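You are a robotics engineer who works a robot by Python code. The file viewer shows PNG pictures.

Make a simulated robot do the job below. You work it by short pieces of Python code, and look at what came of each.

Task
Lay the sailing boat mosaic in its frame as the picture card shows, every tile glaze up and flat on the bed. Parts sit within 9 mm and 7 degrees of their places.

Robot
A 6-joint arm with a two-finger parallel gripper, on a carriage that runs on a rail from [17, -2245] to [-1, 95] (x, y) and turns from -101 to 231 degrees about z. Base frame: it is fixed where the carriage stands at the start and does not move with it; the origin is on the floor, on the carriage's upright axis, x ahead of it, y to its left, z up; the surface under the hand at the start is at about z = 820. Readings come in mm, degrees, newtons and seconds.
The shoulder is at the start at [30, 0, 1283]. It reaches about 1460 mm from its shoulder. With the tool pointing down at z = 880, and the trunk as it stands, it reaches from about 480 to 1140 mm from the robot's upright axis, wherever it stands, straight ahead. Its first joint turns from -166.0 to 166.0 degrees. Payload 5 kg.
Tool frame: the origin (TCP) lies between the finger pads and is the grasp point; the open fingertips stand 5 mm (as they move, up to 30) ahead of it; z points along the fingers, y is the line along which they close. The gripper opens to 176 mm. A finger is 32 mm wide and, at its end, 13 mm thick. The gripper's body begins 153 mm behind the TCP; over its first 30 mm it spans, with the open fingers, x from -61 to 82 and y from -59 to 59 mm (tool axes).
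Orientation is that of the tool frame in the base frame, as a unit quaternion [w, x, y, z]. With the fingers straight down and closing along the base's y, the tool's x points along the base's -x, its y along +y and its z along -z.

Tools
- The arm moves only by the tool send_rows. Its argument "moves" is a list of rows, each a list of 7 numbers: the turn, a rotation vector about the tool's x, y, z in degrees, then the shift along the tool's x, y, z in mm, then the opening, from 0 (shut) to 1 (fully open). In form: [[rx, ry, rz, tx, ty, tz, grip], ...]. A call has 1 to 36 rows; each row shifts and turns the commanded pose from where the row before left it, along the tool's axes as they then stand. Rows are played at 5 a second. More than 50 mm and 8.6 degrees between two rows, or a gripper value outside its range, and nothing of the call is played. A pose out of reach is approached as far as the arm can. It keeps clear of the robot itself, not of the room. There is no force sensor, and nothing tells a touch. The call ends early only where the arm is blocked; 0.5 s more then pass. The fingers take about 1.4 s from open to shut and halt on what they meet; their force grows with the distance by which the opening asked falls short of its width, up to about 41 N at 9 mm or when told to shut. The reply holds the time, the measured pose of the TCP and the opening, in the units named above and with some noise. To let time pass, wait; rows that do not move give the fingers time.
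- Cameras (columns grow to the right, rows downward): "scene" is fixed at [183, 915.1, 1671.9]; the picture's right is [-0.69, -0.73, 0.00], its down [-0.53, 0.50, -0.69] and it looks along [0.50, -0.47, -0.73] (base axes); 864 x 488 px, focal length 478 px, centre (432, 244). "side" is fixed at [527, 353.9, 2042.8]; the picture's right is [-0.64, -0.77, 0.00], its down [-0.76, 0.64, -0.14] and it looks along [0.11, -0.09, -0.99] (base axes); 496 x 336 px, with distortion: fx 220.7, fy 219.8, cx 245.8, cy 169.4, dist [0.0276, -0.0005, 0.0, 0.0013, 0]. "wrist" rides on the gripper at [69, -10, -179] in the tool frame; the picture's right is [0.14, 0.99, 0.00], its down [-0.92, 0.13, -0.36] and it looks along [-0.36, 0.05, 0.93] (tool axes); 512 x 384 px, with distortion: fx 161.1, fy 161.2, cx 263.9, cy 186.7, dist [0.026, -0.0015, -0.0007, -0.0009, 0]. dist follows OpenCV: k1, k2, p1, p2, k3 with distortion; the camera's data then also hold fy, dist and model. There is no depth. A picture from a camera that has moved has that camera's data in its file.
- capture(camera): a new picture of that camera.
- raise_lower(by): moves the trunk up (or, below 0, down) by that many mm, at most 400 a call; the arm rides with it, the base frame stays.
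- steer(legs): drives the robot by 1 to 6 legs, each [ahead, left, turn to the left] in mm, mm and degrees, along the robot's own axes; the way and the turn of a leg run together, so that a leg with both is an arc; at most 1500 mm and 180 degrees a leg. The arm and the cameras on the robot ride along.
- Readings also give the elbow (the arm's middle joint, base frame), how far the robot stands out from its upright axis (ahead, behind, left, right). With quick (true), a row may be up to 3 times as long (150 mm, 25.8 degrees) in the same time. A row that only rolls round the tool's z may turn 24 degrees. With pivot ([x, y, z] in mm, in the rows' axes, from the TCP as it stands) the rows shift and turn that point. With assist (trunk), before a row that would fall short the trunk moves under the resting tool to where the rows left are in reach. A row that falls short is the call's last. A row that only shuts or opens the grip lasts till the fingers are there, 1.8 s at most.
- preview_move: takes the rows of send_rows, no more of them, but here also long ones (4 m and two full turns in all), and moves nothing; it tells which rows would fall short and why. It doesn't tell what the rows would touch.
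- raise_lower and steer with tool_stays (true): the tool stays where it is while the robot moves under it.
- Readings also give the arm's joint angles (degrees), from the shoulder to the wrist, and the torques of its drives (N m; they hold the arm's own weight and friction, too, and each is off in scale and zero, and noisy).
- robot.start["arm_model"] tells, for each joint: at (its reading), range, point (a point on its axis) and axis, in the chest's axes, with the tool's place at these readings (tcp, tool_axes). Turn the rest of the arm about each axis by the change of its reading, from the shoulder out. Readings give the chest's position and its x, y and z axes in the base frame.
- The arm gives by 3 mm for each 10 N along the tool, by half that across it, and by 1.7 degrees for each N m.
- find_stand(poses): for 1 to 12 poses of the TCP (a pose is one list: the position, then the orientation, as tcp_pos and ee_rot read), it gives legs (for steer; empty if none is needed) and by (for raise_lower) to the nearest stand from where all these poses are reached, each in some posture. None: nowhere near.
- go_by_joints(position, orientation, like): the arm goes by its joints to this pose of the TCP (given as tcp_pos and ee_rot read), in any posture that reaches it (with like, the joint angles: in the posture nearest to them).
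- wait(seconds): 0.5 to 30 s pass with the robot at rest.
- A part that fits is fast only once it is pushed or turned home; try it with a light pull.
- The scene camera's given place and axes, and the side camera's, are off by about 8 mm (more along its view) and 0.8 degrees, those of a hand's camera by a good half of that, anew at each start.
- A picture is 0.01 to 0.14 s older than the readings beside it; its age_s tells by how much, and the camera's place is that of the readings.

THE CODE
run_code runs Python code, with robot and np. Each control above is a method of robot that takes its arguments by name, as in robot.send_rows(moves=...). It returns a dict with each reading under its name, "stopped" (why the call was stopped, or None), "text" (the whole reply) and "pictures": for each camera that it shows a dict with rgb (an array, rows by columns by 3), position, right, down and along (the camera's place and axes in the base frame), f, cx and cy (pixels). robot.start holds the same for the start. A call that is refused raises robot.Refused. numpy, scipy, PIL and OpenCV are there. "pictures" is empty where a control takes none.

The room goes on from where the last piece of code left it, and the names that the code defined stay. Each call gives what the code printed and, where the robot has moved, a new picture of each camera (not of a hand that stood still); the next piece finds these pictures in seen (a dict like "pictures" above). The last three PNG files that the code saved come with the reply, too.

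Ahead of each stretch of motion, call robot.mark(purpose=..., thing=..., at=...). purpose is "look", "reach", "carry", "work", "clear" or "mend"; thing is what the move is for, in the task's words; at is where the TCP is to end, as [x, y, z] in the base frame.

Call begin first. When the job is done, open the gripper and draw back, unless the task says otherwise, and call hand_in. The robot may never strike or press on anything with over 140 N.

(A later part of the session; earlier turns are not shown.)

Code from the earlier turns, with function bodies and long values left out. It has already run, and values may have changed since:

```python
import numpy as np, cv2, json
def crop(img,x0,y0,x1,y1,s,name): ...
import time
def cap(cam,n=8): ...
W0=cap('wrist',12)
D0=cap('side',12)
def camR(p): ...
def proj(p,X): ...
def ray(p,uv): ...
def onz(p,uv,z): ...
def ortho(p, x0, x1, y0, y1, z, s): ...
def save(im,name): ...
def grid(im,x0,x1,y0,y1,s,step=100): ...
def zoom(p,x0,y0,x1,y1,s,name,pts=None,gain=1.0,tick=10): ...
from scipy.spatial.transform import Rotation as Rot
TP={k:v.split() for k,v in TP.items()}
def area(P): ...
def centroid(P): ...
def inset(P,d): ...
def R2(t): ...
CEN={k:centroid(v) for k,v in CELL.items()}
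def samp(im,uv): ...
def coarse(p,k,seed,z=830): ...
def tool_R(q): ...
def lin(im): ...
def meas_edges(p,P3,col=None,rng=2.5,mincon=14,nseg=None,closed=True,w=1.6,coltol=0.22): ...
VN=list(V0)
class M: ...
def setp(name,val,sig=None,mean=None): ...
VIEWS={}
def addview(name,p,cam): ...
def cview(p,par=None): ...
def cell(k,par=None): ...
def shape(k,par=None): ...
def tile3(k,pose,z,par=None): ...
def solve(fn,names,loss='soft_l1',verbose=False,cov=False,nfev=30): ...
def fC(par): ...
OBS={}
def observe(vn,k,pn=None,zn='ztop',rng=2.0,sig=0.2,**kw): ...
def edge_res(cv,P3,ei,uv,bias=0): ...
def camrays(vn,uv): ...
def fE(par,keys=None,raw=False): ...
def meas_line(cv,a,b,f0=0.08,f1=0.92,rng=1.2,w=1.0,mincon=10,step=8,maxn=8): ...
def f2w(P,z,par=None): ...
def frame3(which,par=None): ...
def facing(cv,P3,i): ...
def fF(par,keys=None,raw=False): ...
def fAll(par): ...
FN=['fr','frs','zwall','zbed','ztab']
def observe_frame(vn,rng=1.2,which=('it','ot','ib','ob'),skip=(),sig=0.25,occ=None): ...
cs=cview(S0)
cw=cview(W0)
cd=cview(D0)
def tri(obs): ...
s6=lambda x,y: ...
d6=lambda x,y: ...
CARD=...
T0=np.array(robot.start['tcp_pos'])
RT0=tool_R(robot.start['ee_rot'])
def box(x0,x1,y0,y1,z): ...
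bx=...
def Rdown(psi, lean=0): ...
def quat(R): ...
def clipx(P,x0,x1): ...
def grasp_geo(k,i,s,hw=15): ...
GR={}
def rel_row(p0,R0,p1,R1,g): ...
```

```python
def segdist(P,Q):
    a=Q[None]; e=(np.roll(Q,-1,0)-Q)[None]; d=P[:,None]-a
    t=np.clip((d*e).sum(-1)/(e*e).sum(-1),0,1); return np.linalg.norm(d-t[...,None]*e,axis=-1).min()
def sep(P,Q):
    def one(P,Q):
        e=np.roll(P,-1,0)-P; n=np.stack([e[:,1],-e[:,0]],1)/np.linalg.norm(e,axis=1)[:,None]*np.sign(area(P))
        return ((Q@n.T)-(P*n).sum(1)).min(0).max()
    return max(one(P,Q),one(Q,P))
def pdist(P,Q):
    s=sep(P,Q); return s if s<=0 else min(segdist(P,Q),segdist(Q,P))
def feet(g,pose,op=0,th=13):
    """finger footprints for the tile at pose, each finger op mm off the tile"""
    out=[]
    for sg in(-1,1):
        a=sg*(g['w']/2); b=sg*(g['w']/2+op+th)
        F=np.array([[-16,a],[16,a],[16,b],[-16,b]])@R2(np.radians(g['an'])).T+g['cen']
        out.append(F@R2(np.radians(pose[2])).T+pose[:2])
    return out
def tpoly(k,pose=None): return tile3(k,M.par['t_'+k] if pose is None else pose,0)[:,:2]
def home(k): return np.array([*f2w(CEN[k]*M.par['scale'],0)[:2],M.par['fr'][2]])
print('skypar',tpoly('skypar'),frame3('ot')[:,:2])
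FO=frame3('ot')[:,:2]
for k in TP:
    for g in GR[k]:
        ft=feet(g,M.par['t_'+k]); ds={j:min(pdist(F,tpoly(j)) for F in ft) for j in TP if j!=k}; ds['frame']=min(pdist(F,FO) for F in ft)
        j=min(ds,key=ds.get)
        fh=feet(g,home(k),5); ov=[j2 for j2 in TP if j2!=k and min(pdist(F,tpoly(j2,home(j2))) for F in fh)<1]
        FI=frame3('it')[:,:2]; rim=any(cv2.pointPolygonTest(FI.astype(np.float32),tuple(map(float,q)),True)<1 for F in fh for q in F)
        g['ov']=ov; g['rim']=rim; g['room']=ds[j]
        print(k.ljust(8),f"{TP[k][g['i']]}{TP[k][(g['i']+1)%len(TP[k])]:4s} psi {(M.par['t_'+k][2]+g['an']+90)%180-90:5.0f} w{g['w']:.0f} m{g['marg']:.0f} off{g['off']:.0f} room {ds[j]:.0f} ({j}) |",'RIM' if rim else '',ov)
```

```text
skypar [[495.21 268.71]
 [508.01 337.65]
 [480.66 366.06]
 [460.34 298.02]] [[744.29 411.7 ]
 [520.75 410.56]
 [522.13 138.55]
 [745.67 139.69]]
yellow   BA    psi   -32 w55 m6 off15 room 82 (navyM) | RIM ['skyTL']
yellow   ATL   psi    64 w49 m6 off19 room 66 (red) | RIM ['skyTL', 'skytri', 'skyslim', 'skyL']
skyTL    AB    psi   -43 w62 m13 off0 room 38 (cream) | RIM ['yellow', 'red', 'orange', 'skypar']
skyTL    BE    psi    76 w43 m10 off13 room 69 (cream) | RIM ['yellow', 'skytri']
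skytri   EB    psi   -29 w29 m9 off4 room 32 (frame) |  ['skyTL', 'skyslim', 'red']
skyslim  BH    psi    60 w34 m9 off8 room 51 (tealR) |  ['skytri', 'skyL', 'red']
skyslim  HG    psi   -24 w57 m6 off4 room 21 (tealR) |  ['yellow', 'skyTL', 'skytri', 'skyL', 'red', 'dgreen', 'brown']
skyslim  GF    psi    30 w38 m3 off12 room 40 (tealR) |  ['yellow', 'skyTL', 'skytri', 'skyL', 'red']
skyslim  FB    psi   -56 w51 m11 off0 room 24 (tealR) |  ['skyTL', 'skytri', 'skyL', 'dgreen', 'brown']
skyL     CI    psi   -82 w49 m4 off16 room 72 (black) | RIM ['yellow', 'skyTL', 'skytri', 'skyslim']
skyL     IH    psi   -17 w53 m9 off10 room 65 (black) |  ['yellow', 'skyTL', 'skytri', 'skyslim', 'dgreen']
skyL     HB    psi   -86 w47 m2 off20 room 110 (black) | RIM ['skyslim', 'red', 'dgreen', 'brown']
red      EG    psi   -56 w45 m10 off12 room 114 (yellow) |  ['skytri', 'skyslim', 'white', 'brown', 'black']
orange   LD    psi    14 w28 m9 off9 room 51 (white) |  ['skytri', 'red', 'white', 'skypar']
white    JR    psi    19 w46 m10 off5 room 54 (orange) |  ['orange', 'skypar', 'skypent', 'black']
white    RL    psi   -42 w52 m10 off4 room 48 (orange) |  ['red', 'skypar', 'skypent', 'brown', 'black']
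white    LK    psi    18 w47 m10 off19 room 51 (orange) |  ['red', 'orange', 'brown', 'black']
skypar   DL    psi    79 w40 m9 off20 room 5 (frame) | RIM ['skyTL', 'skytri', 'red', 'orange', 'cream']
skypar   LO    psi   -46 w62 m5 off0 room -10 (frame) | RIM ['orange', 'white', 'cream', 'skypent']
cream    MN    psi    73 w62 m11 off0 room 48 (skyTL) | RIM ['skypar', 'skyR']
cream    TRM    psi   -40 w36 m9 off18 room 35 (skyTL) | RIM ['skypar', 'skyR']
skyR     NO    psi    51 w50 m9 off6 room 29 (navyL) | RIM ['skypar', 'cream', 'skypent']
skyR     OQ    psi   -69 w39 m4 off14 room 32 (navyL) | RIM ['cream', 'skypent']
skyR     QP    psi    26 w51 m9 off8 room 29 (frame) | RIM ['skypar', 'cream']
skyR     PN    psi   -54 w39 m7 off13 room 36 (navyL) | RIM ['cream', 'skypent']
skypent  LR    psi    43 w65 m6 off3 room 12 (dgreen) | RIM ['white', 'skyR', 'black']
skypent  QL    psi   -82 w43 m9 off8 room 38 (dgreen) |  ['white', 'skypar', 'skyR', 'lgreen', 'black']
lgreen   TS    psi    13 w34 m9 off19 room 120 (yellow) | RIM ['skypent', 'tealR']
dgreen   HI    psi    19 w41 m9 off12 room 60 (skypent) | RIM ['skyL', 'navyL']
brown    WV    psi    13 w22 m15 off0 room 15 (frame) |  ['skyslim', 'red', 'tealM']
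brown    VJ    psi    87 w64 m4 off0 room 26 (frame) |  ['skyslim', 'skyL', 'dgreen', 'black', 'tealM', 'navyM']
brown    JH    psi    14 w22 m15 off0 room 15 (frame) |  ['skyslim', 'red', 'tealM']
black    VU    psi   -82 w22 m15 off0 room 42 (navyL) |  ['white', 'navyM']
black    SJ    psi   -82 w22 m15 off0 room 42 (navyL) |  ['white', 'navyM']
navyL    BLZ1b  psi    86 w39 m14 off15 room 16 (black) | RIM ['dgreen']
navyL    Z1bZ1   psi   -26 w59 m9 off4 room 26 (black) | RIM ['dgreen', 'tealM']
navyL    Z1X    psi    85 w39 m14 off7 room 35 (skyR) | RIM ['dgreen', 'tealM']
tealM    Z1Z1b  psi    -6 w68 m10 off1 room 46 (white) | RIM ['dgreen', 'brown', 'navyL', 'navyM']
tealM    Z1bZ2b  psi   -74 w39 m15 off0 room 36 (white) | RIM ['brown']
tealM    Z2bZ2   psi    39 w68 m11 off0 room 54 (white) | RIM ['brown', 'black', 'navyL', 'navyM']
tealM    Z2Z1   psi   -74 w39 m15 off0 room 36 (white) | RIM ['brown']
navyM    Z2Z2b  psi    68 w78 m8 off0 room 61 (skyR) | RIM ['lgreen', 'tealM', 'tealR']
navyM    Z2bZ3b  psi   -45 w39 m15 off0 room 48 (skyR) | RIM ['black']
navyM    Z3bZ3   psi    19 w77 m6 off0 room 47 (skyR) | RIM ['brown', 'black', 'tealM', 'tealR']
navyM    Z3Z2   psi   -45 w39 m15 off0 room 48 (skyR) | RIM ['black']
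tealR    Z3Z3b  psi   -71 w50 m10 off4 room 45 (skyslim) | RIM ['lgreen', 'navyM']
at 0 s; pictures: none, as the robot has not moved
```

```python
NT=np.array([tri([(cs,np.array([1271,322])/1.8),(cd,np.array([1088,400])/3)]),tri([(cs,np.array([925,160])/1.8),(cd,np.array([843,146])/3)])]); print('next table',NT)
class C: pass
C.p=np.array([653.2,-200.6,1168.3]); C.psi=0.; C.lean=0.; C.g=1.0; C.log=[]
def tip(w): return 30-(134-np.sqrt(134**2-max(w/2-10,0)**2))
def prof(n,a=2.5):
    t=np.arange(n)+.5; v=np.minimum(1,np.minimum(t,n-t)/a); v=v*v*(3-2*v)*0.8+0.2*v
    return np.cumsum(v)/v.sum()
def bez(pts):
    pts=np.array(pts,float); t=np.linspace(0,1,200)[:,None]; L=[p[None]*np.ones_like(t) for p in pts]
    while len(L)>1: L=[a*(1-t)+b*t for a,b in zip(L[:-1],L[1:])]
    c=L[0]; s=np.r_[0,np.cumsum(np.linalg.norm(np.diff(c,axis=0),axis=1))]
    return c,s
def arc(p1,psi1,lean1=0,zc=None,via=(),up=0,nup=3,ndown=4,tail=1,start=None):
    """flowing path: rise to zc, cross over, sink to p1. up: rows of pure rise first; tail: rows of pure sinking last"""
    p0,psi0,l0=start or (C.p,C.psi,C.lean); p1=np.array(p1,float)
    c,s=bez([p0[:2],*via,p1[:2]])
    for n in range(2,60):
        h=prof(n,min(2.5,n/2)); h=np.r_[np.zeros(up),h,np.ones(tail)]; N=len(h)
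        xy=np.stack([np.interp(h*s[-1],s,c[:,0]),np.interp(h*s[-1],s,c[:,1])],1) if s[-1]>1e-6 else np.tile(p1[:2],(N,1))
        if zc is None: z=p0[2]+(p1[2]-p0[2])*prof(N,min(2.5,N/2))
        else:
            if N<nup+ndown-1: continue
            z=p0[2]+(zc-p0[2])*np.r_[prof(nup,1.2),np.ones(N-nup)]+(p1[2]-zc)*np.r_[np.zeros(N-ndown),prof(ndown,1.5)]
        path=[(np.r_[a,b],psi0+(psi1-psi0)*hh,l0+(lean1-l0)*hh) for a,b,hh in zip(xy,z,h)]
        rw=np.array(rows_of(path,0,(p0,psi0,l0)))
        if np.linalg.norm(rw[:,:3],axis=1).max()<8.5 and np.linalg.norm(rw[:,3:6],axis=1).max()<48: return path
def rows_of(path,g,start=None):
    p,ps,l=start or (C.p,C.psi,C.lean); R=Rdown(ps,l); out=[]; g=np.broadcast_to(g,len(path))
    for (p1,ps1,l1),gg in zip(path,g):
        R1=Rdown(ps1,l1); out.append(rel_row(p,R,p1,R1,gg)); p,R=p1,R1
    return out
def handpts(w):
    P=[]
    def bx(x0,x1,y0,y1,z0,z1):
        for z in np.linspace(z0,z1,max(2,int(abs(z1-z0)/12))):
            for x in np.linspace(x0,x1,5): P.extend([[x,y0,z],[x,y1,z]])
            for y in np.linspace(y0,y1,5): P.extend([[x0,y,z],[x1,y,z]])
    bx(-24,24,-max(w/2+40,55),max(w/2+40,55),-150,0); bx(-16,16,-w/2-16,w/2+16,0,30); bx(-46,46,-59,59,-235,-153); bx(-61,-40,-20,20,-235,-153); bx(50,100,-35,15,-225,-165)
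    for z in np.arange(-400,-230,15):
        for a in np.arange(0,6.28,.3): P.append([62*np.cos(a),62*np.sin(a),z])
    return np.array(P,float)
def clearance(path,w):
    Hp=handpts(w); X=np.concatenate([p+Hp@Rdown(ps,l).T for p,ps,l in path])
    o=CARD[3]; e1=CARD[2]-o; e2=CARD[0]-o; d=X-o
    a=np.clip(d@e1/(e1@e1),0,1); b=np.clip(d@e2/(e2@e2),0,1)
    dc=np.linalg.norm(d-a[:,None]*e1-b[:,None]*e2,axis=1).min()-3
    m=X[:,2]<1110; dw=(1108-0.022*(X[m,1]+50)-X[m,0]).min() if m.any() else 999
    dn=np.hypot(np.maximum(X[:,1]-NT[:,1].max(),0),np.maximum(X[:,2]-NT[:,2].max(),0)).min()
    j7=[np.degrees(np.arctan2(p[1]-BASEY,p[0]-30))-ps for p,ps,l in path]
    return dict(card=round(dc),wall=round(dw),table2=round(dn),j7=(round(min(j7)),round(max(j7))),rows=len(path))
BASEY=0
def play(path,g=None):
    g=C.g if g is None else g; g=np.broadcast_to(np.array(g,float),len(path)); r=None
    for i in range(0,len(path),36):
        rows=rows_of(path[i:i+36],g[i:i+36]); r=robot.send_rows(moves=rows)
        C.p,C.psi,C.lean=path[i:i+36][-1]; C.p=np.array(C.p,float); C.g=float(g[i:i+36][-1])
        if r['stopped']: print('STOPPED',r['stopped'],r['text']); break
    C.r=r; e=np.array(r['tcp_pos'])-C.p; Rm=tool_R(r['ee_rot']); er=np.degrees(Rot.from_matrix(Rm@Rdown(C.psi,C.lean).T).as_rotvec())
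    C.log.append((C.p.copy(),C.psi,C.lean,C.g,e,er,r['grip_width'],r['joint torques'],r['joint angles'])); C.e=e; C.er=er
    print(f"t {r['time']} cmd {C.p} psi {C.psi:.1f} err {e} rot {er} grip {r['grip_width']} (asked {C.g*176:.1f}) tq {r['joint torques']}")
    if r['stopped']: raise RuntimeError('stopped')
    return r
def look(name,n=6):
    p=cap('wrist',n); p['tcp']=np.array(C.r['tcp_pos']); p['Rt']=tool_R(C.r['ee_rot']); p['cmd']=(C.p.copy(),C.psi,C.lean); p['w']=C.r['grip_width']; addview(name,p,'wrist'); return p
W0['tcp']=T0; W0['Rt']=RT0; W0['cmd']=(C.p.copy(),0,0); W0['w']=176.1
def getg(k,name): 
    return [g for g in GR[k] if TP[k][g['i']]+TP[k][(g['i']+1)%len(TP[k])]==name][0]
def gpoint(g,pose): return pose[:2]+R2(np.radians(pose[2]))@g['cen']
g=getg('tealM','Z1bZ2b'); tp=M.par['t_tealM']; psi=tp[2]+g['an']-180
hov=np.r_[gpoint(g,tp),831.5+30+30]; print(hov,psi)
mid=C.p+(hov-C.p)*0.5
pa=arc(mid,psi*0.55,tail=0); print(clearance(pa,176)); print(clearance([(hov-[0,0,35],psi,0)],60))
```

```text
next table [[ 389.17 -391.34  818.8 ]
 [1089.37 -393.97  814.96]]
[ 710.57 -209.96  891.5 ] -74.35749233057263
{'card': 266, 'wall': 326, 'table2': 205, 'j7': (-17, 23), 'rows': 8}
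{'card': 279, 'wall': 327, 'table2': 144, 'j7': (57, 57), 'rows': 1}
at 0 s; pictures: none, as the robot has not moved
```

```python
robot.mark(purpose='reach',thing='teal water tile, middle left',at=[711,-210,856])
play(pa,112/176); W1=look('W1',10)
play(arc(hov,psi,tail=0),58/176); W2=look('W2',10); S2=cap('scene',6)
for W in(W0,W1,W2): print((W['pos0']-W['tcp'])@W['Rt'],np.round(W['R0']@W['Rt'],3).tolist())
for n,W in(('a',W1),('b',W2)):
    cv=cview(W); zoom(W,0,0,512,330,2.8,n+'.png',[proj(cv,tile3(k,M.par['t_'+k],M.par['ztop'][0])) for k in TP if M.par['t_'+k][1]<200],tick=20,gain=1.2)
```

```text
t 2.1 cmd [ 681.88 -205.28 1029.9 ] psi -40.9 err [-0.98 -2.12 -1.  ] rot [0.   0.   0.04] grip 111.7 (asked 112.0) tq [-0.1, -69.02, 0.66, -9.82, -0.18, 0.09, 0.09]
t 4.0 cmd [ 710.57 -209.96  891.5 ] psi -74.4 err [ 1.83 -0.24 -0.4 ] rot [0.14 0.18 0.04] grip 57.8 (asked 58.0) tq [-1.79, -78.72, 0.79, -7.39, -0.26, 0.1, 0.54]
[  68.24  -11.96 -180.51] [[0.138, 0.99, -0.004], [-0.924, 0.127, -0.361], [-0.357, 0.053, 0.933]]
[  67.66   -7.22 -179.9 ] [[0.136, 0.991, 0.001], [-0.924, 0.127, -0.362], [-0.358, 0.049, 0.932]]
[  68.12   -7.95 -179.57] [[0.138, 0.99, -0.001], [-0.924, 0.128, -0.361], [-0.358, 0.051, 0.932]]
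at 4 s; pictures: scene, wrist, side, a.png, b.png
```

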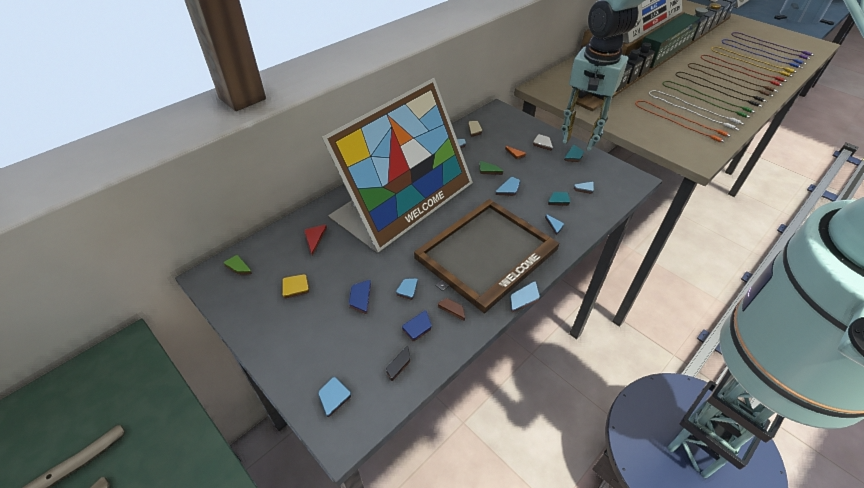

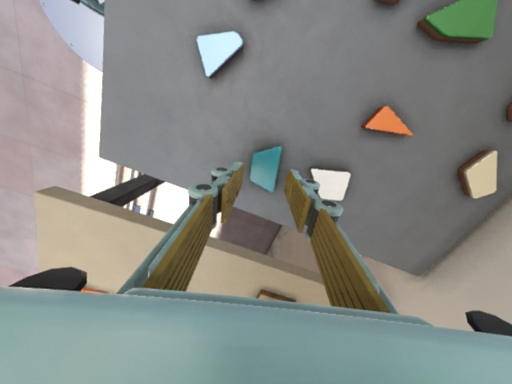

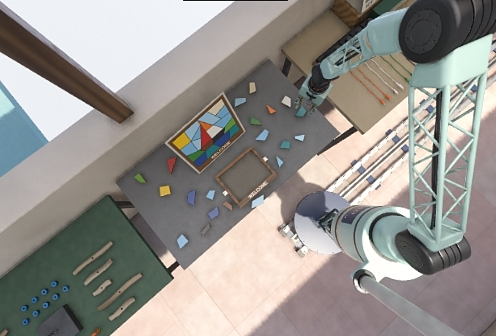

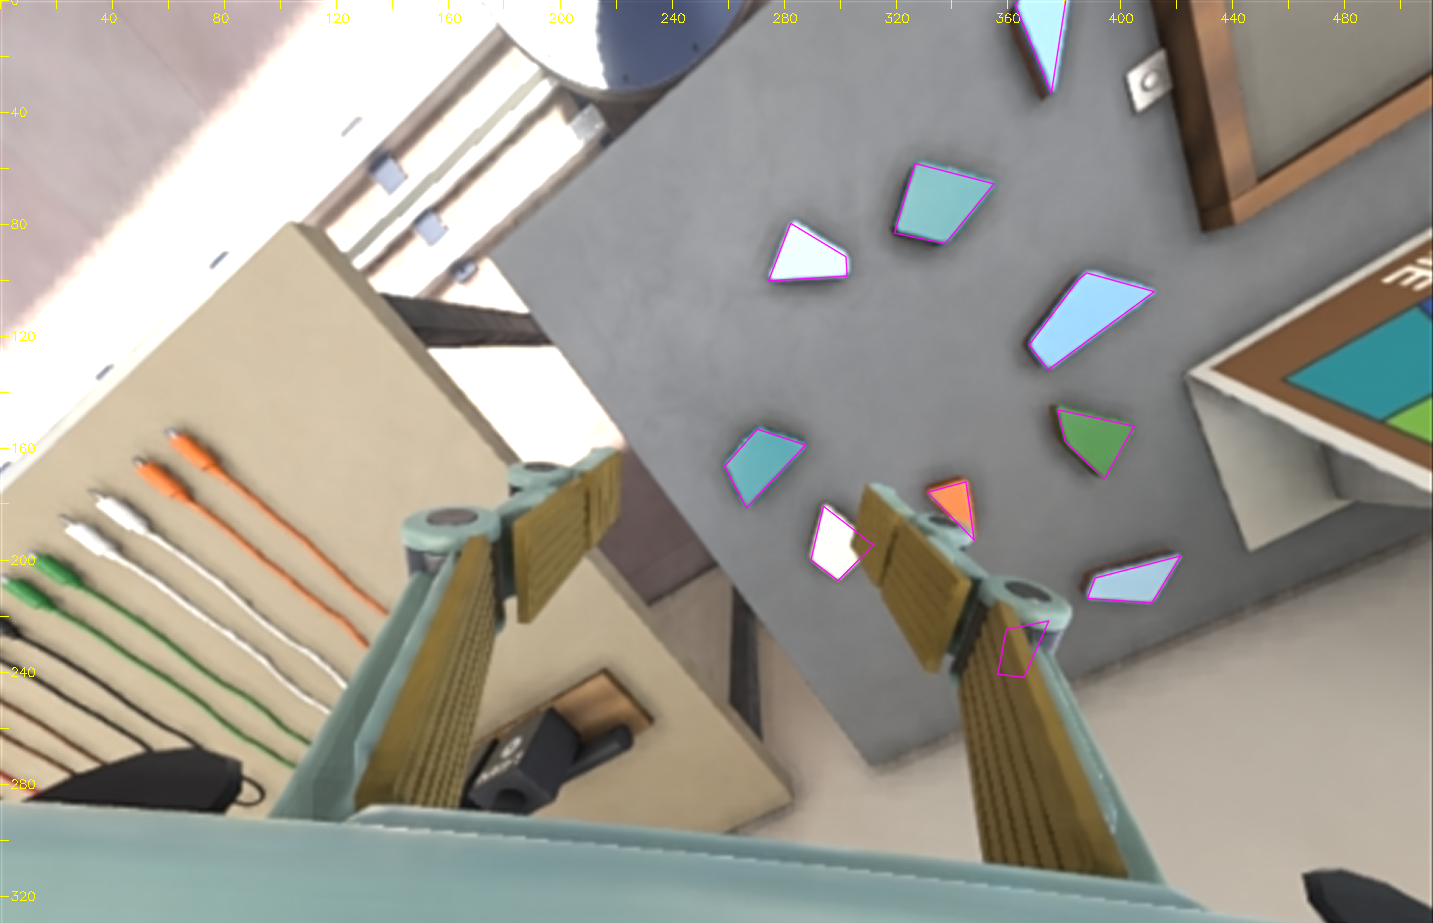

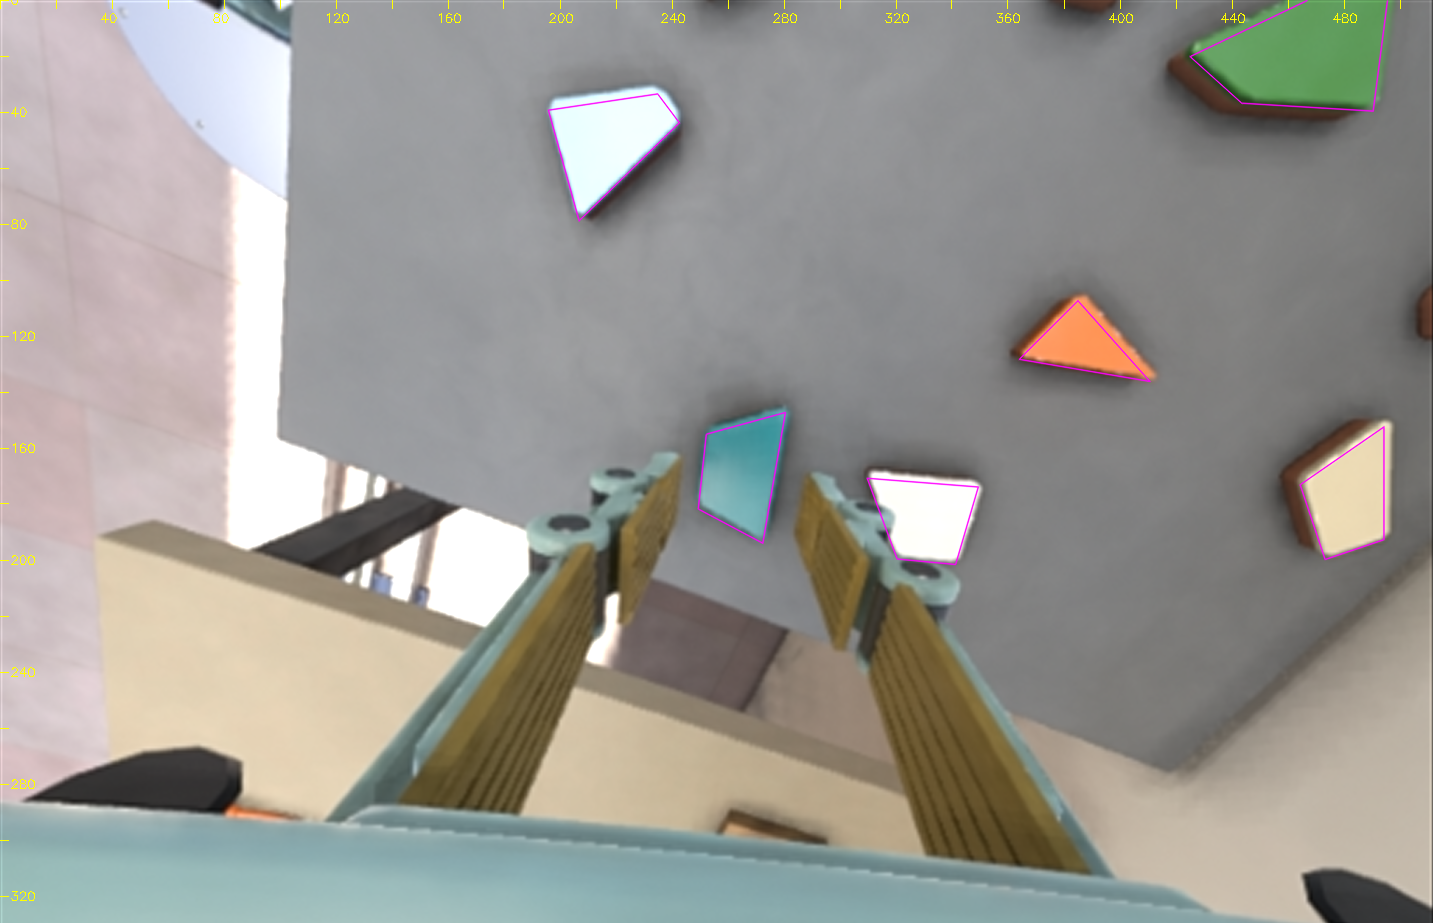

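```python
np.set_printoptions(precision=4)
for W in(W0,W1,W2):
    p,ps,l=W['cmd']; R=Rdown(ps,l); print((W['pos0']-p)@R,(W['R0']@R).ravel())
np.set_printoptions(precision=2)
def fingerocc(W,w=None):
    """mask of the hand in a wrist picture"""
    w=W['w'] if w is None else w; cv=cview(W); p,ps,l=W['cmd']; R=Rdown(ps,l); m=np.zeros((384,512),np.uint8); t=tip(w)
    for sg in(-1,1):
        for pts in([(x,sg*y,z) for x in(-17,17) for y in(w/2-1,w/2+15) for z in(t+1,t-30)],[(x,sg*y,z) for x in(-24,24) for y in(w/2-1,w/2+28) for z in(t-24,t-90)],
                   [(x,sg*y,z) for x in(-22,22) for y,z in((w/2-1,t-70),(w/2+34,t-70),(15,-140),(55,-140))]):
            uv=proj(cv,p+np.array(pts,float)@R.T); cv2.fillConvexPoly(m,cv2.convexHull(np.round(uv).astype(np.int32)),1)
    m[280:]=1
    return cv2.dilate(m,np.ones((3,3),np.uint8))
def unocc(vn,k,mask):
    if (vn,k) in OBS:
        pn,zn,ei,uv,sg=OBS[vn,k]; ok=mask[np.clip(np.round(uv[:,1]).astype(int),0,383),np.clip(np.round(uv[:,0]).astype(int),0,511)]==0
        if ok.sum()<3: del OBS[vn,k]
        else: OBS[vn,k]=(pn,zn,ei[ok],uv[ok],sg[ok])
for W in(W0,W1,W2): setp('n_'+W['name'],np.zeros(6),[.7,.7,.7,.1,.1,.1])
M.pri['ztab']=(np.array([820.]),np.array([4.]))
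def allnames(): return ['c_scene','c_side','c_wrist','ztop','inset','scale','b_scene','b_side','b_wrist']+['t_'+k for k in TP]+['v_'+v for v in VN]+FN+['n_'+n for n in VIEWS if 'n_'+n in M.par]
for it,rng in enumerate((4,2,1.2)):
    for W in(W1,W2):
        mk=fingerocc(W)
        for k in TP:
            if M.par['t_'+k][1]<200: observe(W['name'],k,rng=rng); unocc(W['name'],k,mk)
    if it: observe_frame('W1',rng)
    t=time.time(); r=solve(fAll,allnames() if it else ['n_W1','n_W2','c_wrist'],nfev=5); print(len(r),r.std(),time.time()-t)
for n in allnames():
    if n[:2] not in('t_','v_'): print(n,M.par[n],M.sd[n])
print(M.par['t_tealM'])
ims=[]
for W in(W0,W1,W2):
    cv=cview(W); p,ps,l=W['cmd']; R=Rdown(ps,l); w=W['w']; row=[]
    for sg in(-1,1):
        F=p+np.array([(16,sg*w/2,tip(w)),(-16,sg*w/2,tip(w)),(-16,sg*(w/2+13),tip(w)),(16,sg*(w/2+13),tip(w))])@R.T
        uv=proj(cv,F); c=np.round(uv.mean(0)).astype(int)
        row.append(zoom(W,c[0]-22,c[1]-22,c[0]+22,c[1]+22,11,None,[uv],gain=1.5,tick=5))
    ims.append(np.vstack(row))
save(np.hstack(ims),'a.png')
zoom(S2,555,75,625,170,12,'b.png',gain=1.5,tick=5)
```

```text
[  68.3  -10.7 -180.2] [ 0.1379  0.9904 -0.0017 -0.9232  0.1279 -0.3624 -0.3587  0.0516  0.932 ]
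[  67.0109   -9.5166 -178.9   ] [ 0.1369  0.9906  0.0005 -0.9236  0.1279 -0.3615 -0.3582  0.049   0.9324]
[  66.8136   -5.8692 -179.4   ] [ 0.1389  0.9903  0.0006 -0.9246  0.1299 -0.3581 -0.3547  0.0492  0.9337]
752 1.1792883587222749 0.7097711563110352
765 0.8187352860048724 6.663039922714233
769 0.7562784705129592 4.254195690155029
c_scene [ 4.89  0.44 -8.01 -0.37  0.95  0.32] [5.14 2.59 4.93 0.05 0.17 0.18]
c_side [-3.89  2.04 -6.24  0.06 -0.24  0.39] [4.09 4.2  4.33 0.18 0.17 0.25]
c_wrist [ 0.95  1.6   4.81 -0.36 -0.48 -0.22] [1.01 1.13 2.15 0.08 0.12 0.24]
ztop [830.98] [2.07]
inset [0.68] [0.17]
scale [1. 1.] [0.01 0.01]
b_scene [0.14] [0.03]
b_side [-0.12] [0.03]
b_wrist [0.06] [0.03]
fr [640.16 276.76 -89.65] [2.39 1.84 0.26]
frs [241.24 180.85  15.71  15.01  15.48  27.43] [0.83 0.69 0.26 0.23 0.28 0.39]
zwall [840.99] [2.07]
zbed [829.61] [2.08]
ztab [818.54] [2.08]
n_W0 [ 0.05  0.04  0.25  0.01 -0.    0.03] [0.65 0.64 0.61 0.07 0.07 0.06]
n_W1 [-0.11 -0.14 -0.15 -0.06  0.04 -0.07] [0.5  0.51 0.48 0.07 0.07 0.06]
n_W2 [ 0.09  0.15 -0.    0.03 -0.06  0.03] [0.63 0.63 0.59 0.08 0.07 0.07]
[ 713.11 -207.8   104.88]
at 4 s; pictures: a.png, b.png
```

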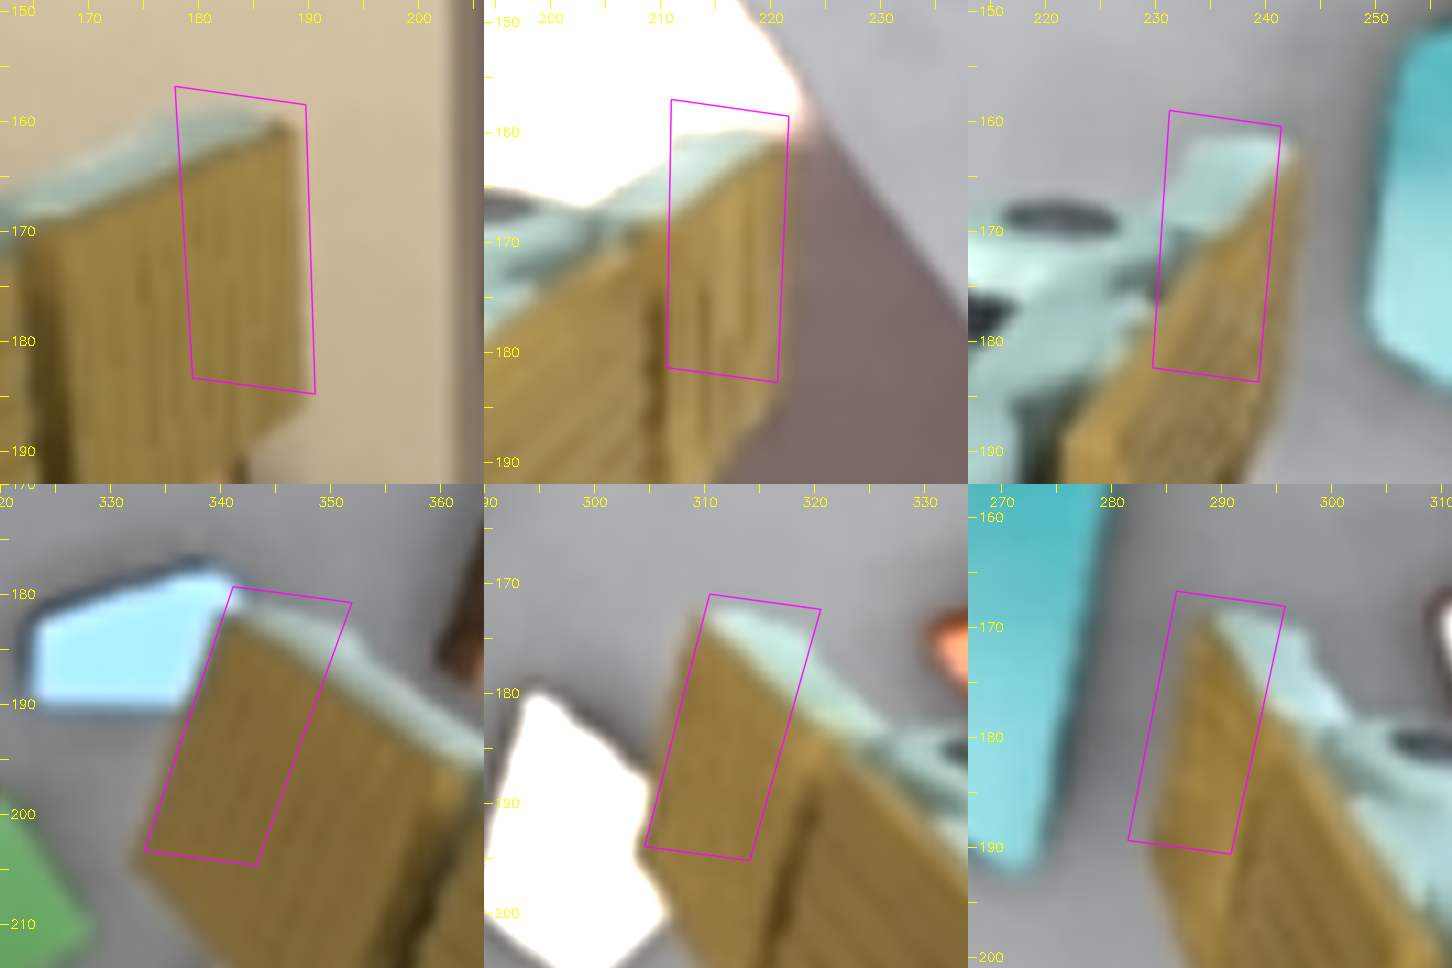

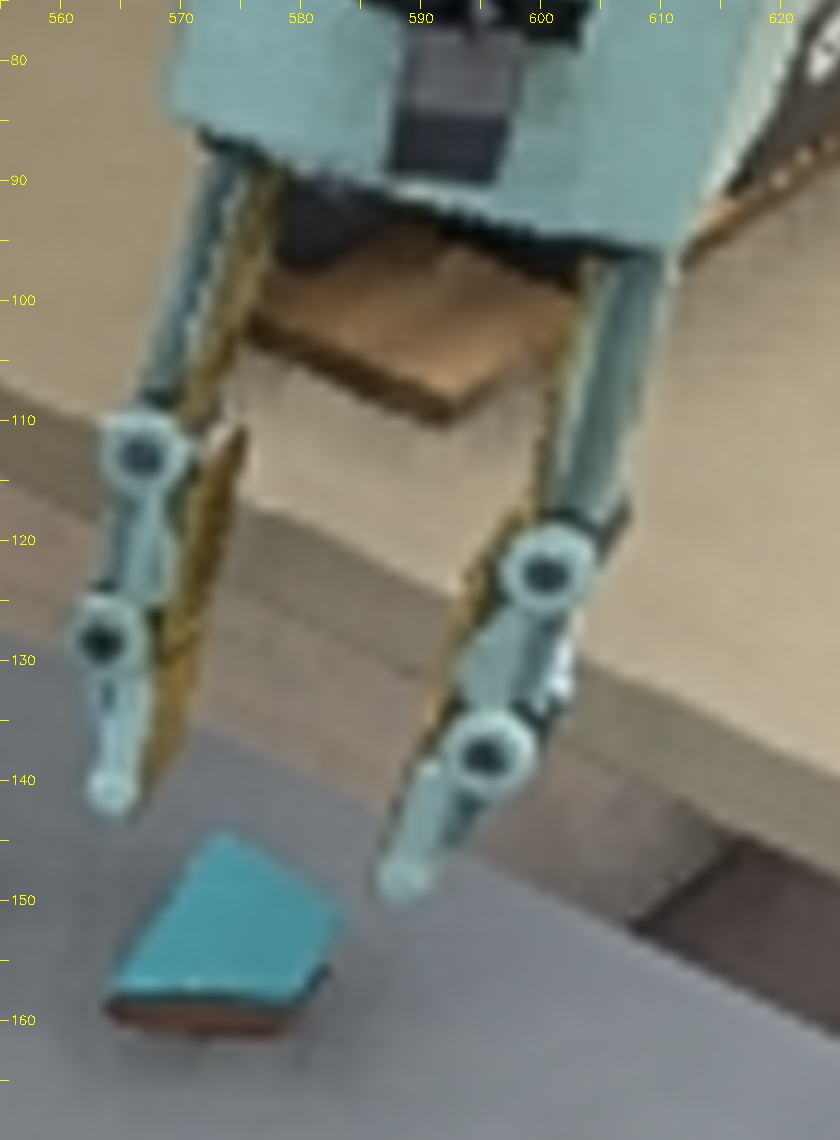

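```python
cv=cview(W2); ims=[]
for k,bx in(('dgreen',(405,0,510,70)),('cream',(435,140,512,210)),('orange',(350,90,425,150)),('skyslim',(185,20,260,90))):
    z=M.par['ztop'][0]
    a=zoom(W2,*bx,7,None,None,gain=1.5,tick=5); b=zoom(W2,*bx,7,None,[proj(cv,tile3(k,M.par['t_'+k],z)),proj(cv,tile3(k,M.par['t_'+k],z-12))],gain=1.5,tick=5)
    ims.append(np.hstack([a,b]))
Wd=max(i.shape[1] for i in ims); ims=[np.pad(i,((0,0),(0,Wd-i.shape[1]),(0,0))) for i in ims]
save(np.vstack(ims[:2]),'a.png'); save(np.vstack(ims[2:]),'b.png')
for i in range(3):
    r=robot.capture(camera='wrist'); print(r['pictures']['wrist']['position'],r['pictures']['wrist']['along'])
r=robot.preview_move(moves=[[0,0,0,0,0,0,C.g]]); print({k:v for k,v in r.items() if k!='pictures'})
r=robot.capture(camera='wrist'); print(r['pictures']['wrist']['position'])
print(seen['wrist']['position'],W2['pos0'])
print(C.r['text'])
```

```text
[ 686.9 -147.2 1070.9] [ 0.14 -0.33 -0.93]
[ 686.9 -147.2 1070.9] [ 0.14 -0.33 -0.93]
[ 686.9 -147.2 1070.9] [ 0.14 -0.33 -0.93]
{'stopped': None, 'text': 'every row is in reach', 'every row is in reach': ''}
[ 686.9 -147.2 1070.9]
[ 686.9 -147.2 1070.9] [ 686.9 -147.2 1070.9]
time: 4.0
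tcp_pos: [712.4, -210.2, 891.1]
ee_rot: [-0.002, 0.604, 0.797, 0.0]
grip_width: 57.8
joint angles: [17.2, 50.8, 0.0, 111.8, 0.5, 17.7, 56.7]
joint torques: [-1.79, -78.72, 0.79, -7.39, -0.26, 0.1, 0.54]
elbow: [535.5, -155.7, 1659.0]
joints allow a turn about the tool's z of: [110.0, -230.0]
trunk travel left (down, up): [-250.0, 100.0]
robot x, y, heading: [-1.1, -0.6, -0.2]
stands out: [781.0, 247.0, 350.0, 2476.0]
chest position: [0.5, -1.1, 1284.1]
chest axes: [[1.0, 0.0, -0.0001], [0.0, 1.0, 0.0], [0.0001, 0.0, 1.0]]
at 4 s; pictures: scene, wrist, side, a.png, b.png
```

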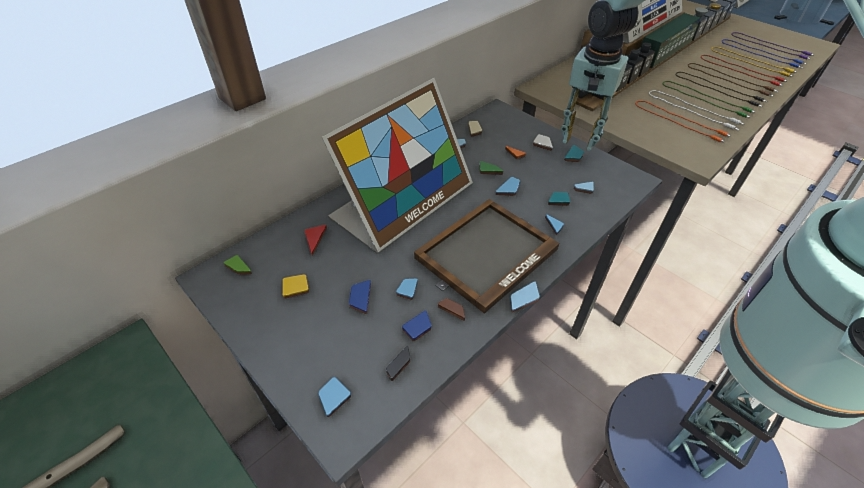

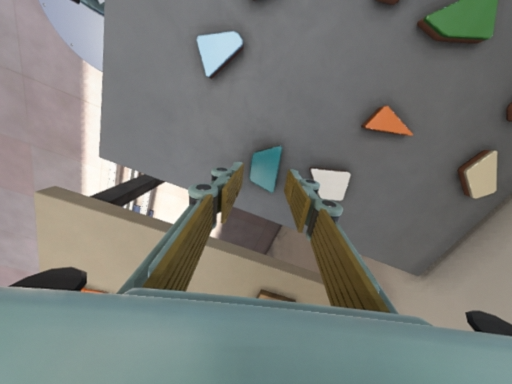

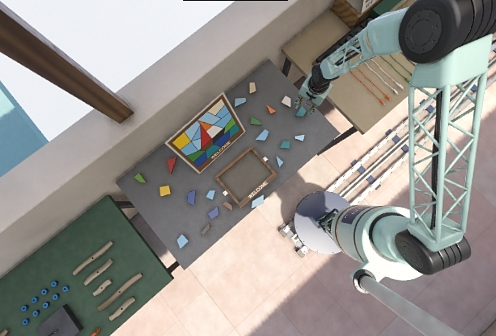

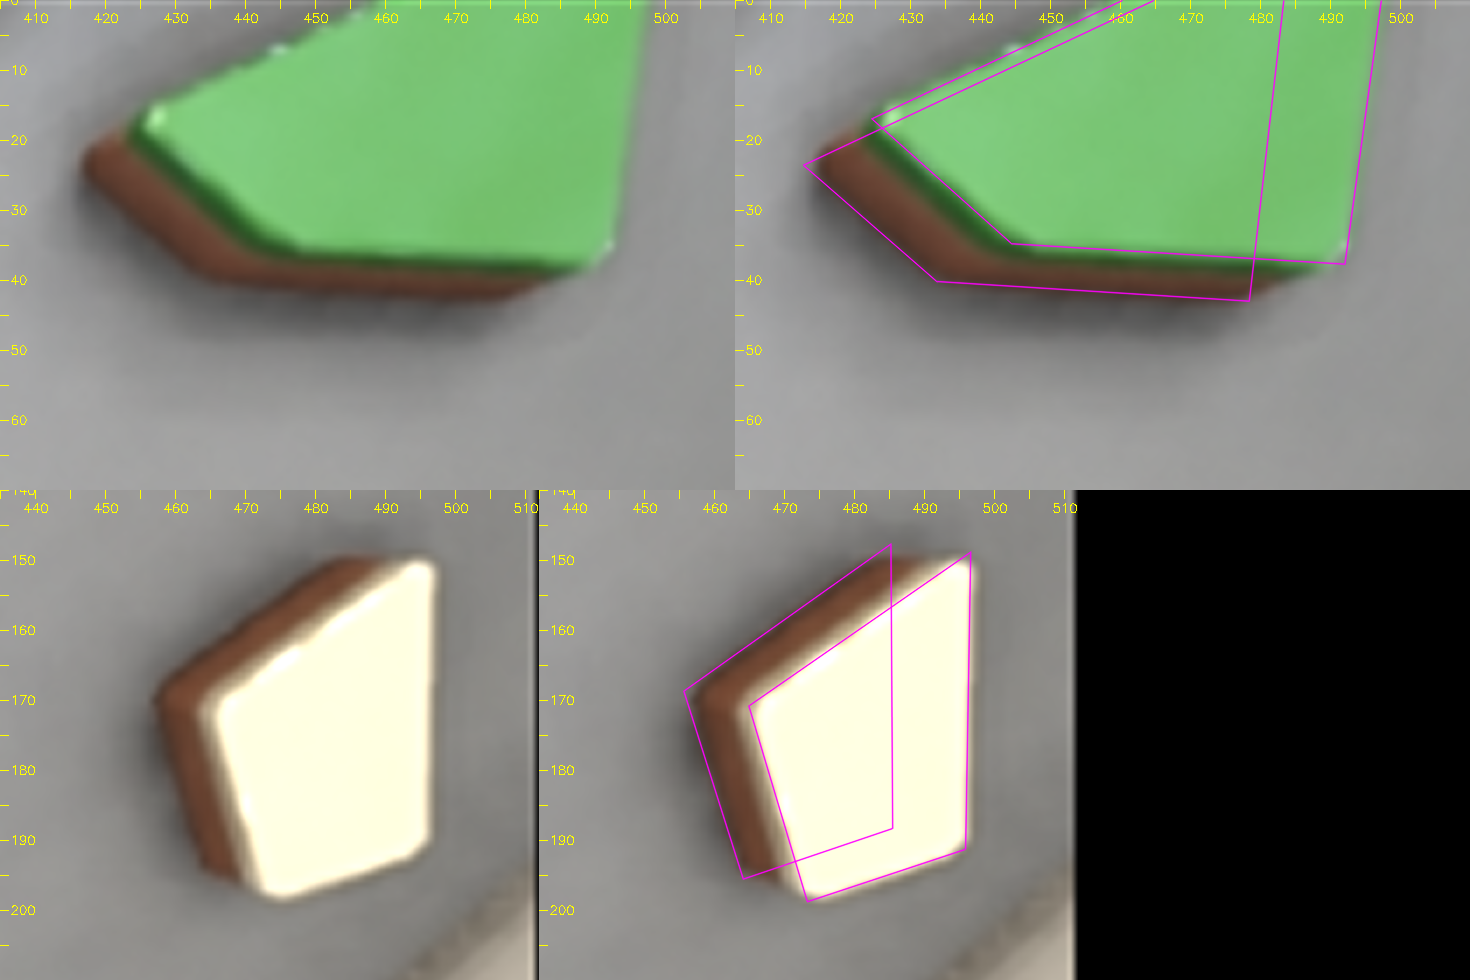

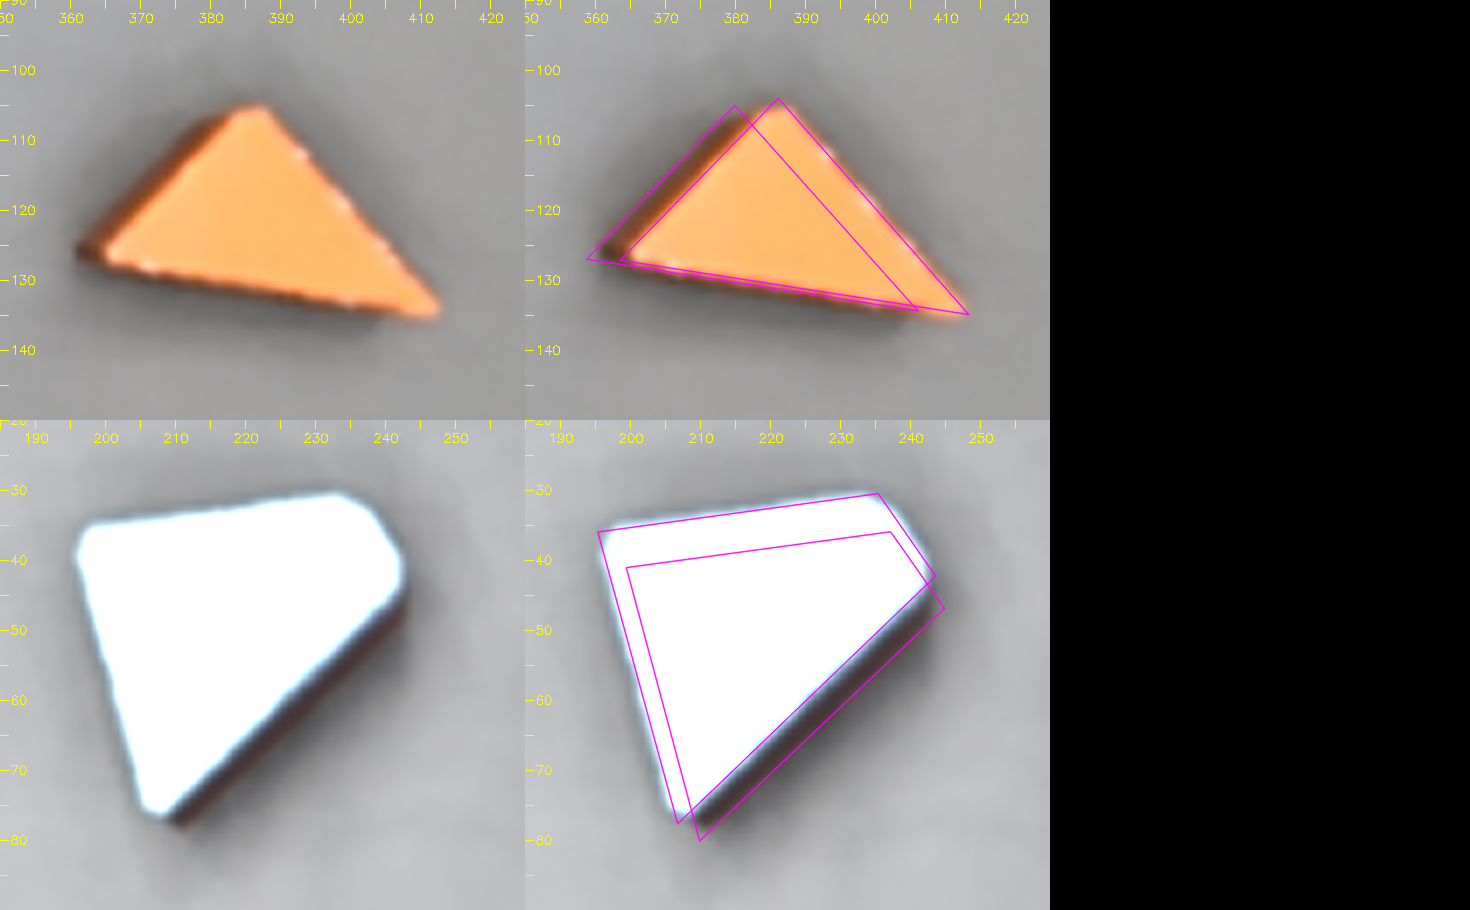

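```python
import copy
RM=np.mean([W['R0']@W['Rt'] for W in(W0,W1,W2)],0); u,s_,vt=np.linalg.svd(RM); RM=u@vt; PM=np.array([69,-10,-179.])
keep=copy.deepcopy(M.par); orig={W['name']:(W['pos0'].copy(),W['R0'].copy()) for W in(W0,W1,W2)}
for mode in('cam','cmd','tcp'):
    M.par=copy.deepcopy(keep)
    for W in(W0,W1,W2):
        if mode=='cam': W['pos0'],W['R0']=orig[W['name']]
        elif mode=='cmd': p,ps,l=W['cmd']; R=Rdown(ps,l); W['pos0']=p+R@PM; W['R0']=RM@R.T
        else: W['pos0']=W['tcp']+W['Rt']@PM; W['R0']=RM@W['Rt'].T
    nm=[n for n in allnames() if n[:2]!='v_']
    r=solve(fAll,nm,nfev=12)
    print(mode,round(r@r,1),'c',M.par['c_wrist'],'n',[M.par['n_'+n] for n in orig],'ztop',M.par['ztop'],M.par['scale'])
M.par=keep
for W in(W0,W1,W2): W['pos0'],W['R0']=orig[W['name']]
# the arm's own model with the joint readings
am=robot.start['arm_model']
def fk(q):
    p=np.array(am['tcp'],float); R=np.array(am['tool_axes'],float).T
    for i in range(6,-1,-1):
        a=np.array(am['axis'][i]); 
        if not a.any(): continue
        Ri=Rot.from_rotvec(np.radians(q[i]-am['at'][i])*a/np.linalg.norm(a)).as_matrix(); o=np.array(am['point'][i]); p=o+Ri@(p-o); R=Ri@R
    return p+[0.4,-1.2,1284],R
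for L in C.log: print(fk(L[8])[0]-L[0],L[4])
```

```text
cam 440.3 c [ 0.95  1.6   4.81 -0.36 -0.48 -0.22] n [array([ 0.05,  0.04,  0.25,  0.01, -0.  ,  0.03]), array([-0.11, -0.14, -0.15, -0.06,  0.04, -0.07]), array([ 0.09,  0.15, -0.  ,  0.03, -0.06,  0.03])] ztop [830.98] [1. 1.]
cmd 5068.5 c [ 3.22 -0.67  4.5  -0.45 -0.69 -0.25] n [array([ 0.45,  0.22, -0.02, -0.01,  0.13,  0.17]), array([-1.06, -0.26,  0.26, -0.05, -0.01,  0.07]), array([ 0.71,  0.02, -0.15,  0.04, -0.15, -0.25])] ztop [831.58] [0.99 1.  ]
tcp 1811.9 c [ 2.72  0.07  4.52 -0.31 -0.56 -0.15] n [array([-0.38, -0.06, -0.21, -0.05,  0.14,  0.07]), array([ 0.85, -0.17,  0.28, -0.09,  0.03,  0.02]), array([-0.39,  0.24,  0.02,  0.12, -0.19, -0.1 ])] ztop [831.41] [0.99 0.99]
[-0.78 -2.25 -0.91] [-0.98 -2.12 -1.  ]
[ 1.97 -1.4  -0.21] [ 1.83 -0.24 -0.4 ]
at 4 s; pictures: none, as the robot has not moved
```

```python
for i in range(5):
    r=robot.wait(seconds=0.5); p=robot.capture(camera='wrist')['pictures']['wrist']
    print(r['tcp_pos'],r['ee_rot'],r['joint angles'],r['grip_width'],p['position'],np.round(p['along'],4).tolist(),np.round(p['right'],4).tolist())
W2b=cap('wrist',6)
a=cv2.cvtColor(W2['img'],cv2.COLOR_RGB2GRAY)[20:160,110:500]; b=cv2.cvtColor(W2b['img'],cv2.COLOR_RGB2GRAY)[20:160,110:500]
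Wm=np.eye(2,3,dtype=np.float32); print(cv2.findTransformECC(a,b,Wm,cv2.MOTION_TRANSLATION))
```

```text
[712.1, -210.3, 891.4] [-0.002, 0.604, 0.797, 0.001] [17.2, 50.7, 0.0, 111.9, 0.5, 17.5, 56.6] 57.8 [ 685.5 -146.4 1071.3] [0.145, -0.328, -0.9335] [0.9159, 0.4013, 0.0012]
[712.0, -210.3, 891.4] [-0.002, 0.603, 0.798, 0.001] [17.2, 50.7, 0.0, 111.9, 0.5, 17.5, 56.5] 57.8 [ 685.4 -146.4 1071.4] [0.145, -0.328, -0.9335] [0.9158, 0.4015, 0.0012]
[712.0, -210.3, 891.4] [-0.002, 0.603, 0.798, 0.001] [17.2, 50.7, 0.0, 111.9, 0.5, 17.5, 56.5] 57.8 [ 685.4 -146.4 1071.3] [0.1449, -0.328, -0.9335] [0.9158, 0.4015, 0.0011]
[712.0, -210.3, 891.4] [-0.002, 0.603, 0.798, 0.001] [17.2, 50.7, 0.0, 111.9, 0.5, 17.5, 56.5] 57.8 [ 685.5 -146.4 1071.3] [0.1449, -0.328, -0.9335] [0.9158, 0.4015, 0.0011]
[712.0, -210.3, 891.4] [-0.002, 0.603, 0.798, 0.001] [17.2, 50.7, 0.0, 111.9, 0.5, 17.5, 56.5] 57.8 [ 685.5 -146.4 1071.3] [0.1449, -0.328, -0.9335] [0.9158, 0.4015, 0.0011]
(0.9926291381279538, array([[1.  , 0.  , 0.21],
       [0.  , 1.  , 0.22]], dtype=float32))
at 6 s; pictures: scene, wrist, side
```

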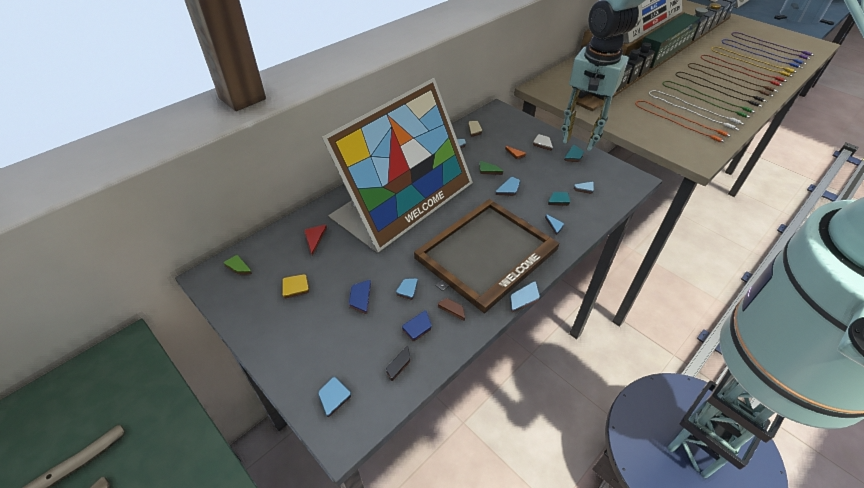

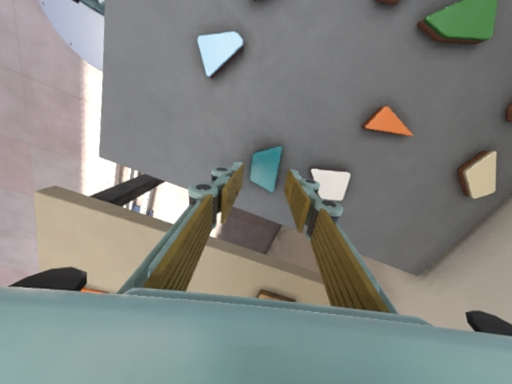

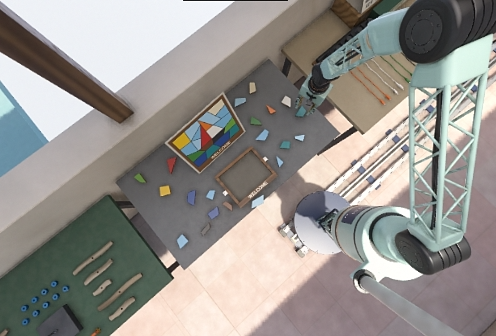

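```python
C.r=r; W2b['tcp']=np.array(r['tcp_pos']); W2b['Rt']=tool_R(r['ee_rot']); W2b['cmd']=W2['cmd']; W2b['w']=57.8; addview('W3',W2b,'wrist'); W3=W2b
def disc(W,uv,rad):
    g=W['img'].mean(2); uv=np.array(uv,float)
    for it in range(4):
        dx,dy=np.meshgrid(np.arange(-rad[0],rad[0]+.1,.25),np.arange(-rad[1],rad[1]+.1,.25)); m=(dx/rad[0])**2+(dy/rad[1])**2<=1
        v=samp(W['img'],np.stack([uv[0]+dx,uv[1]+dy],-1)); v=v[...,1]
        lo,hi=np.percentile(v[m],15),np.percentile(v[m],85); a=np.clip((hi-v)/(hi-lo)*2-.5,0,1)*m
        uv=uv+[(a*dx).sum()/a.sum(),(a*dy).sum()/a.sum()]
    return uv
DS={'W0':[((434/3,502/3),(10,3)),((243/3,570/3),(17,5)),((1140/3,600/3),(9,4)),((1303/3,703/3),(16,7))],
    'W1':[((540/2.8,467/2.8),(8,2.4)),((451/2.8,517/2.8),(12,4)),((940/2.8,519/2.8),(7,2.6)),((1024/2.8,594/2.8),(12,5))],
    'W2':[((618/2.8,473/2.8),(7,2.4)),((569/2.8,523/2.8),(10,4)),((866/2.8,510/2.8),(7,2.6)),((920/2.8,571/2.8),(10,4))]}
DU={n:[disc(VIEWS[n],*a) for a in v] for n,v in DS.items()}
ims=[]
for n,bx in(('W0',(40,140,470,270)),('W1',(130,140,400,250)),('W2',(170,140,360,240))):
    s=1400/(bx[2]-bx[0]); ims.append(zoom(VIEWS[n],*bx,s,None,[q for q in DU[n]],gain=1.4)[:,:1399])
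save(np.vstack(ims),'a.png'); print(DU)
```

```text
{'W0': [array([145.04, 167.26]), array([ 80.89, 189.31]), array([377.1 , 198.77]), array([437.85, 229.74])], 'W1': [array([192.89, 166.85]), array([161.42, 184.68]), array([336.47, 185.37]), array([367.76, 210.66])], 'W2': [array([221.5 , 168.81]), array([203.23, 186.61]), array([309.86, 180.4 ]), array([328.72, 202.99])]}
at 6 s; pictures: a.png
```

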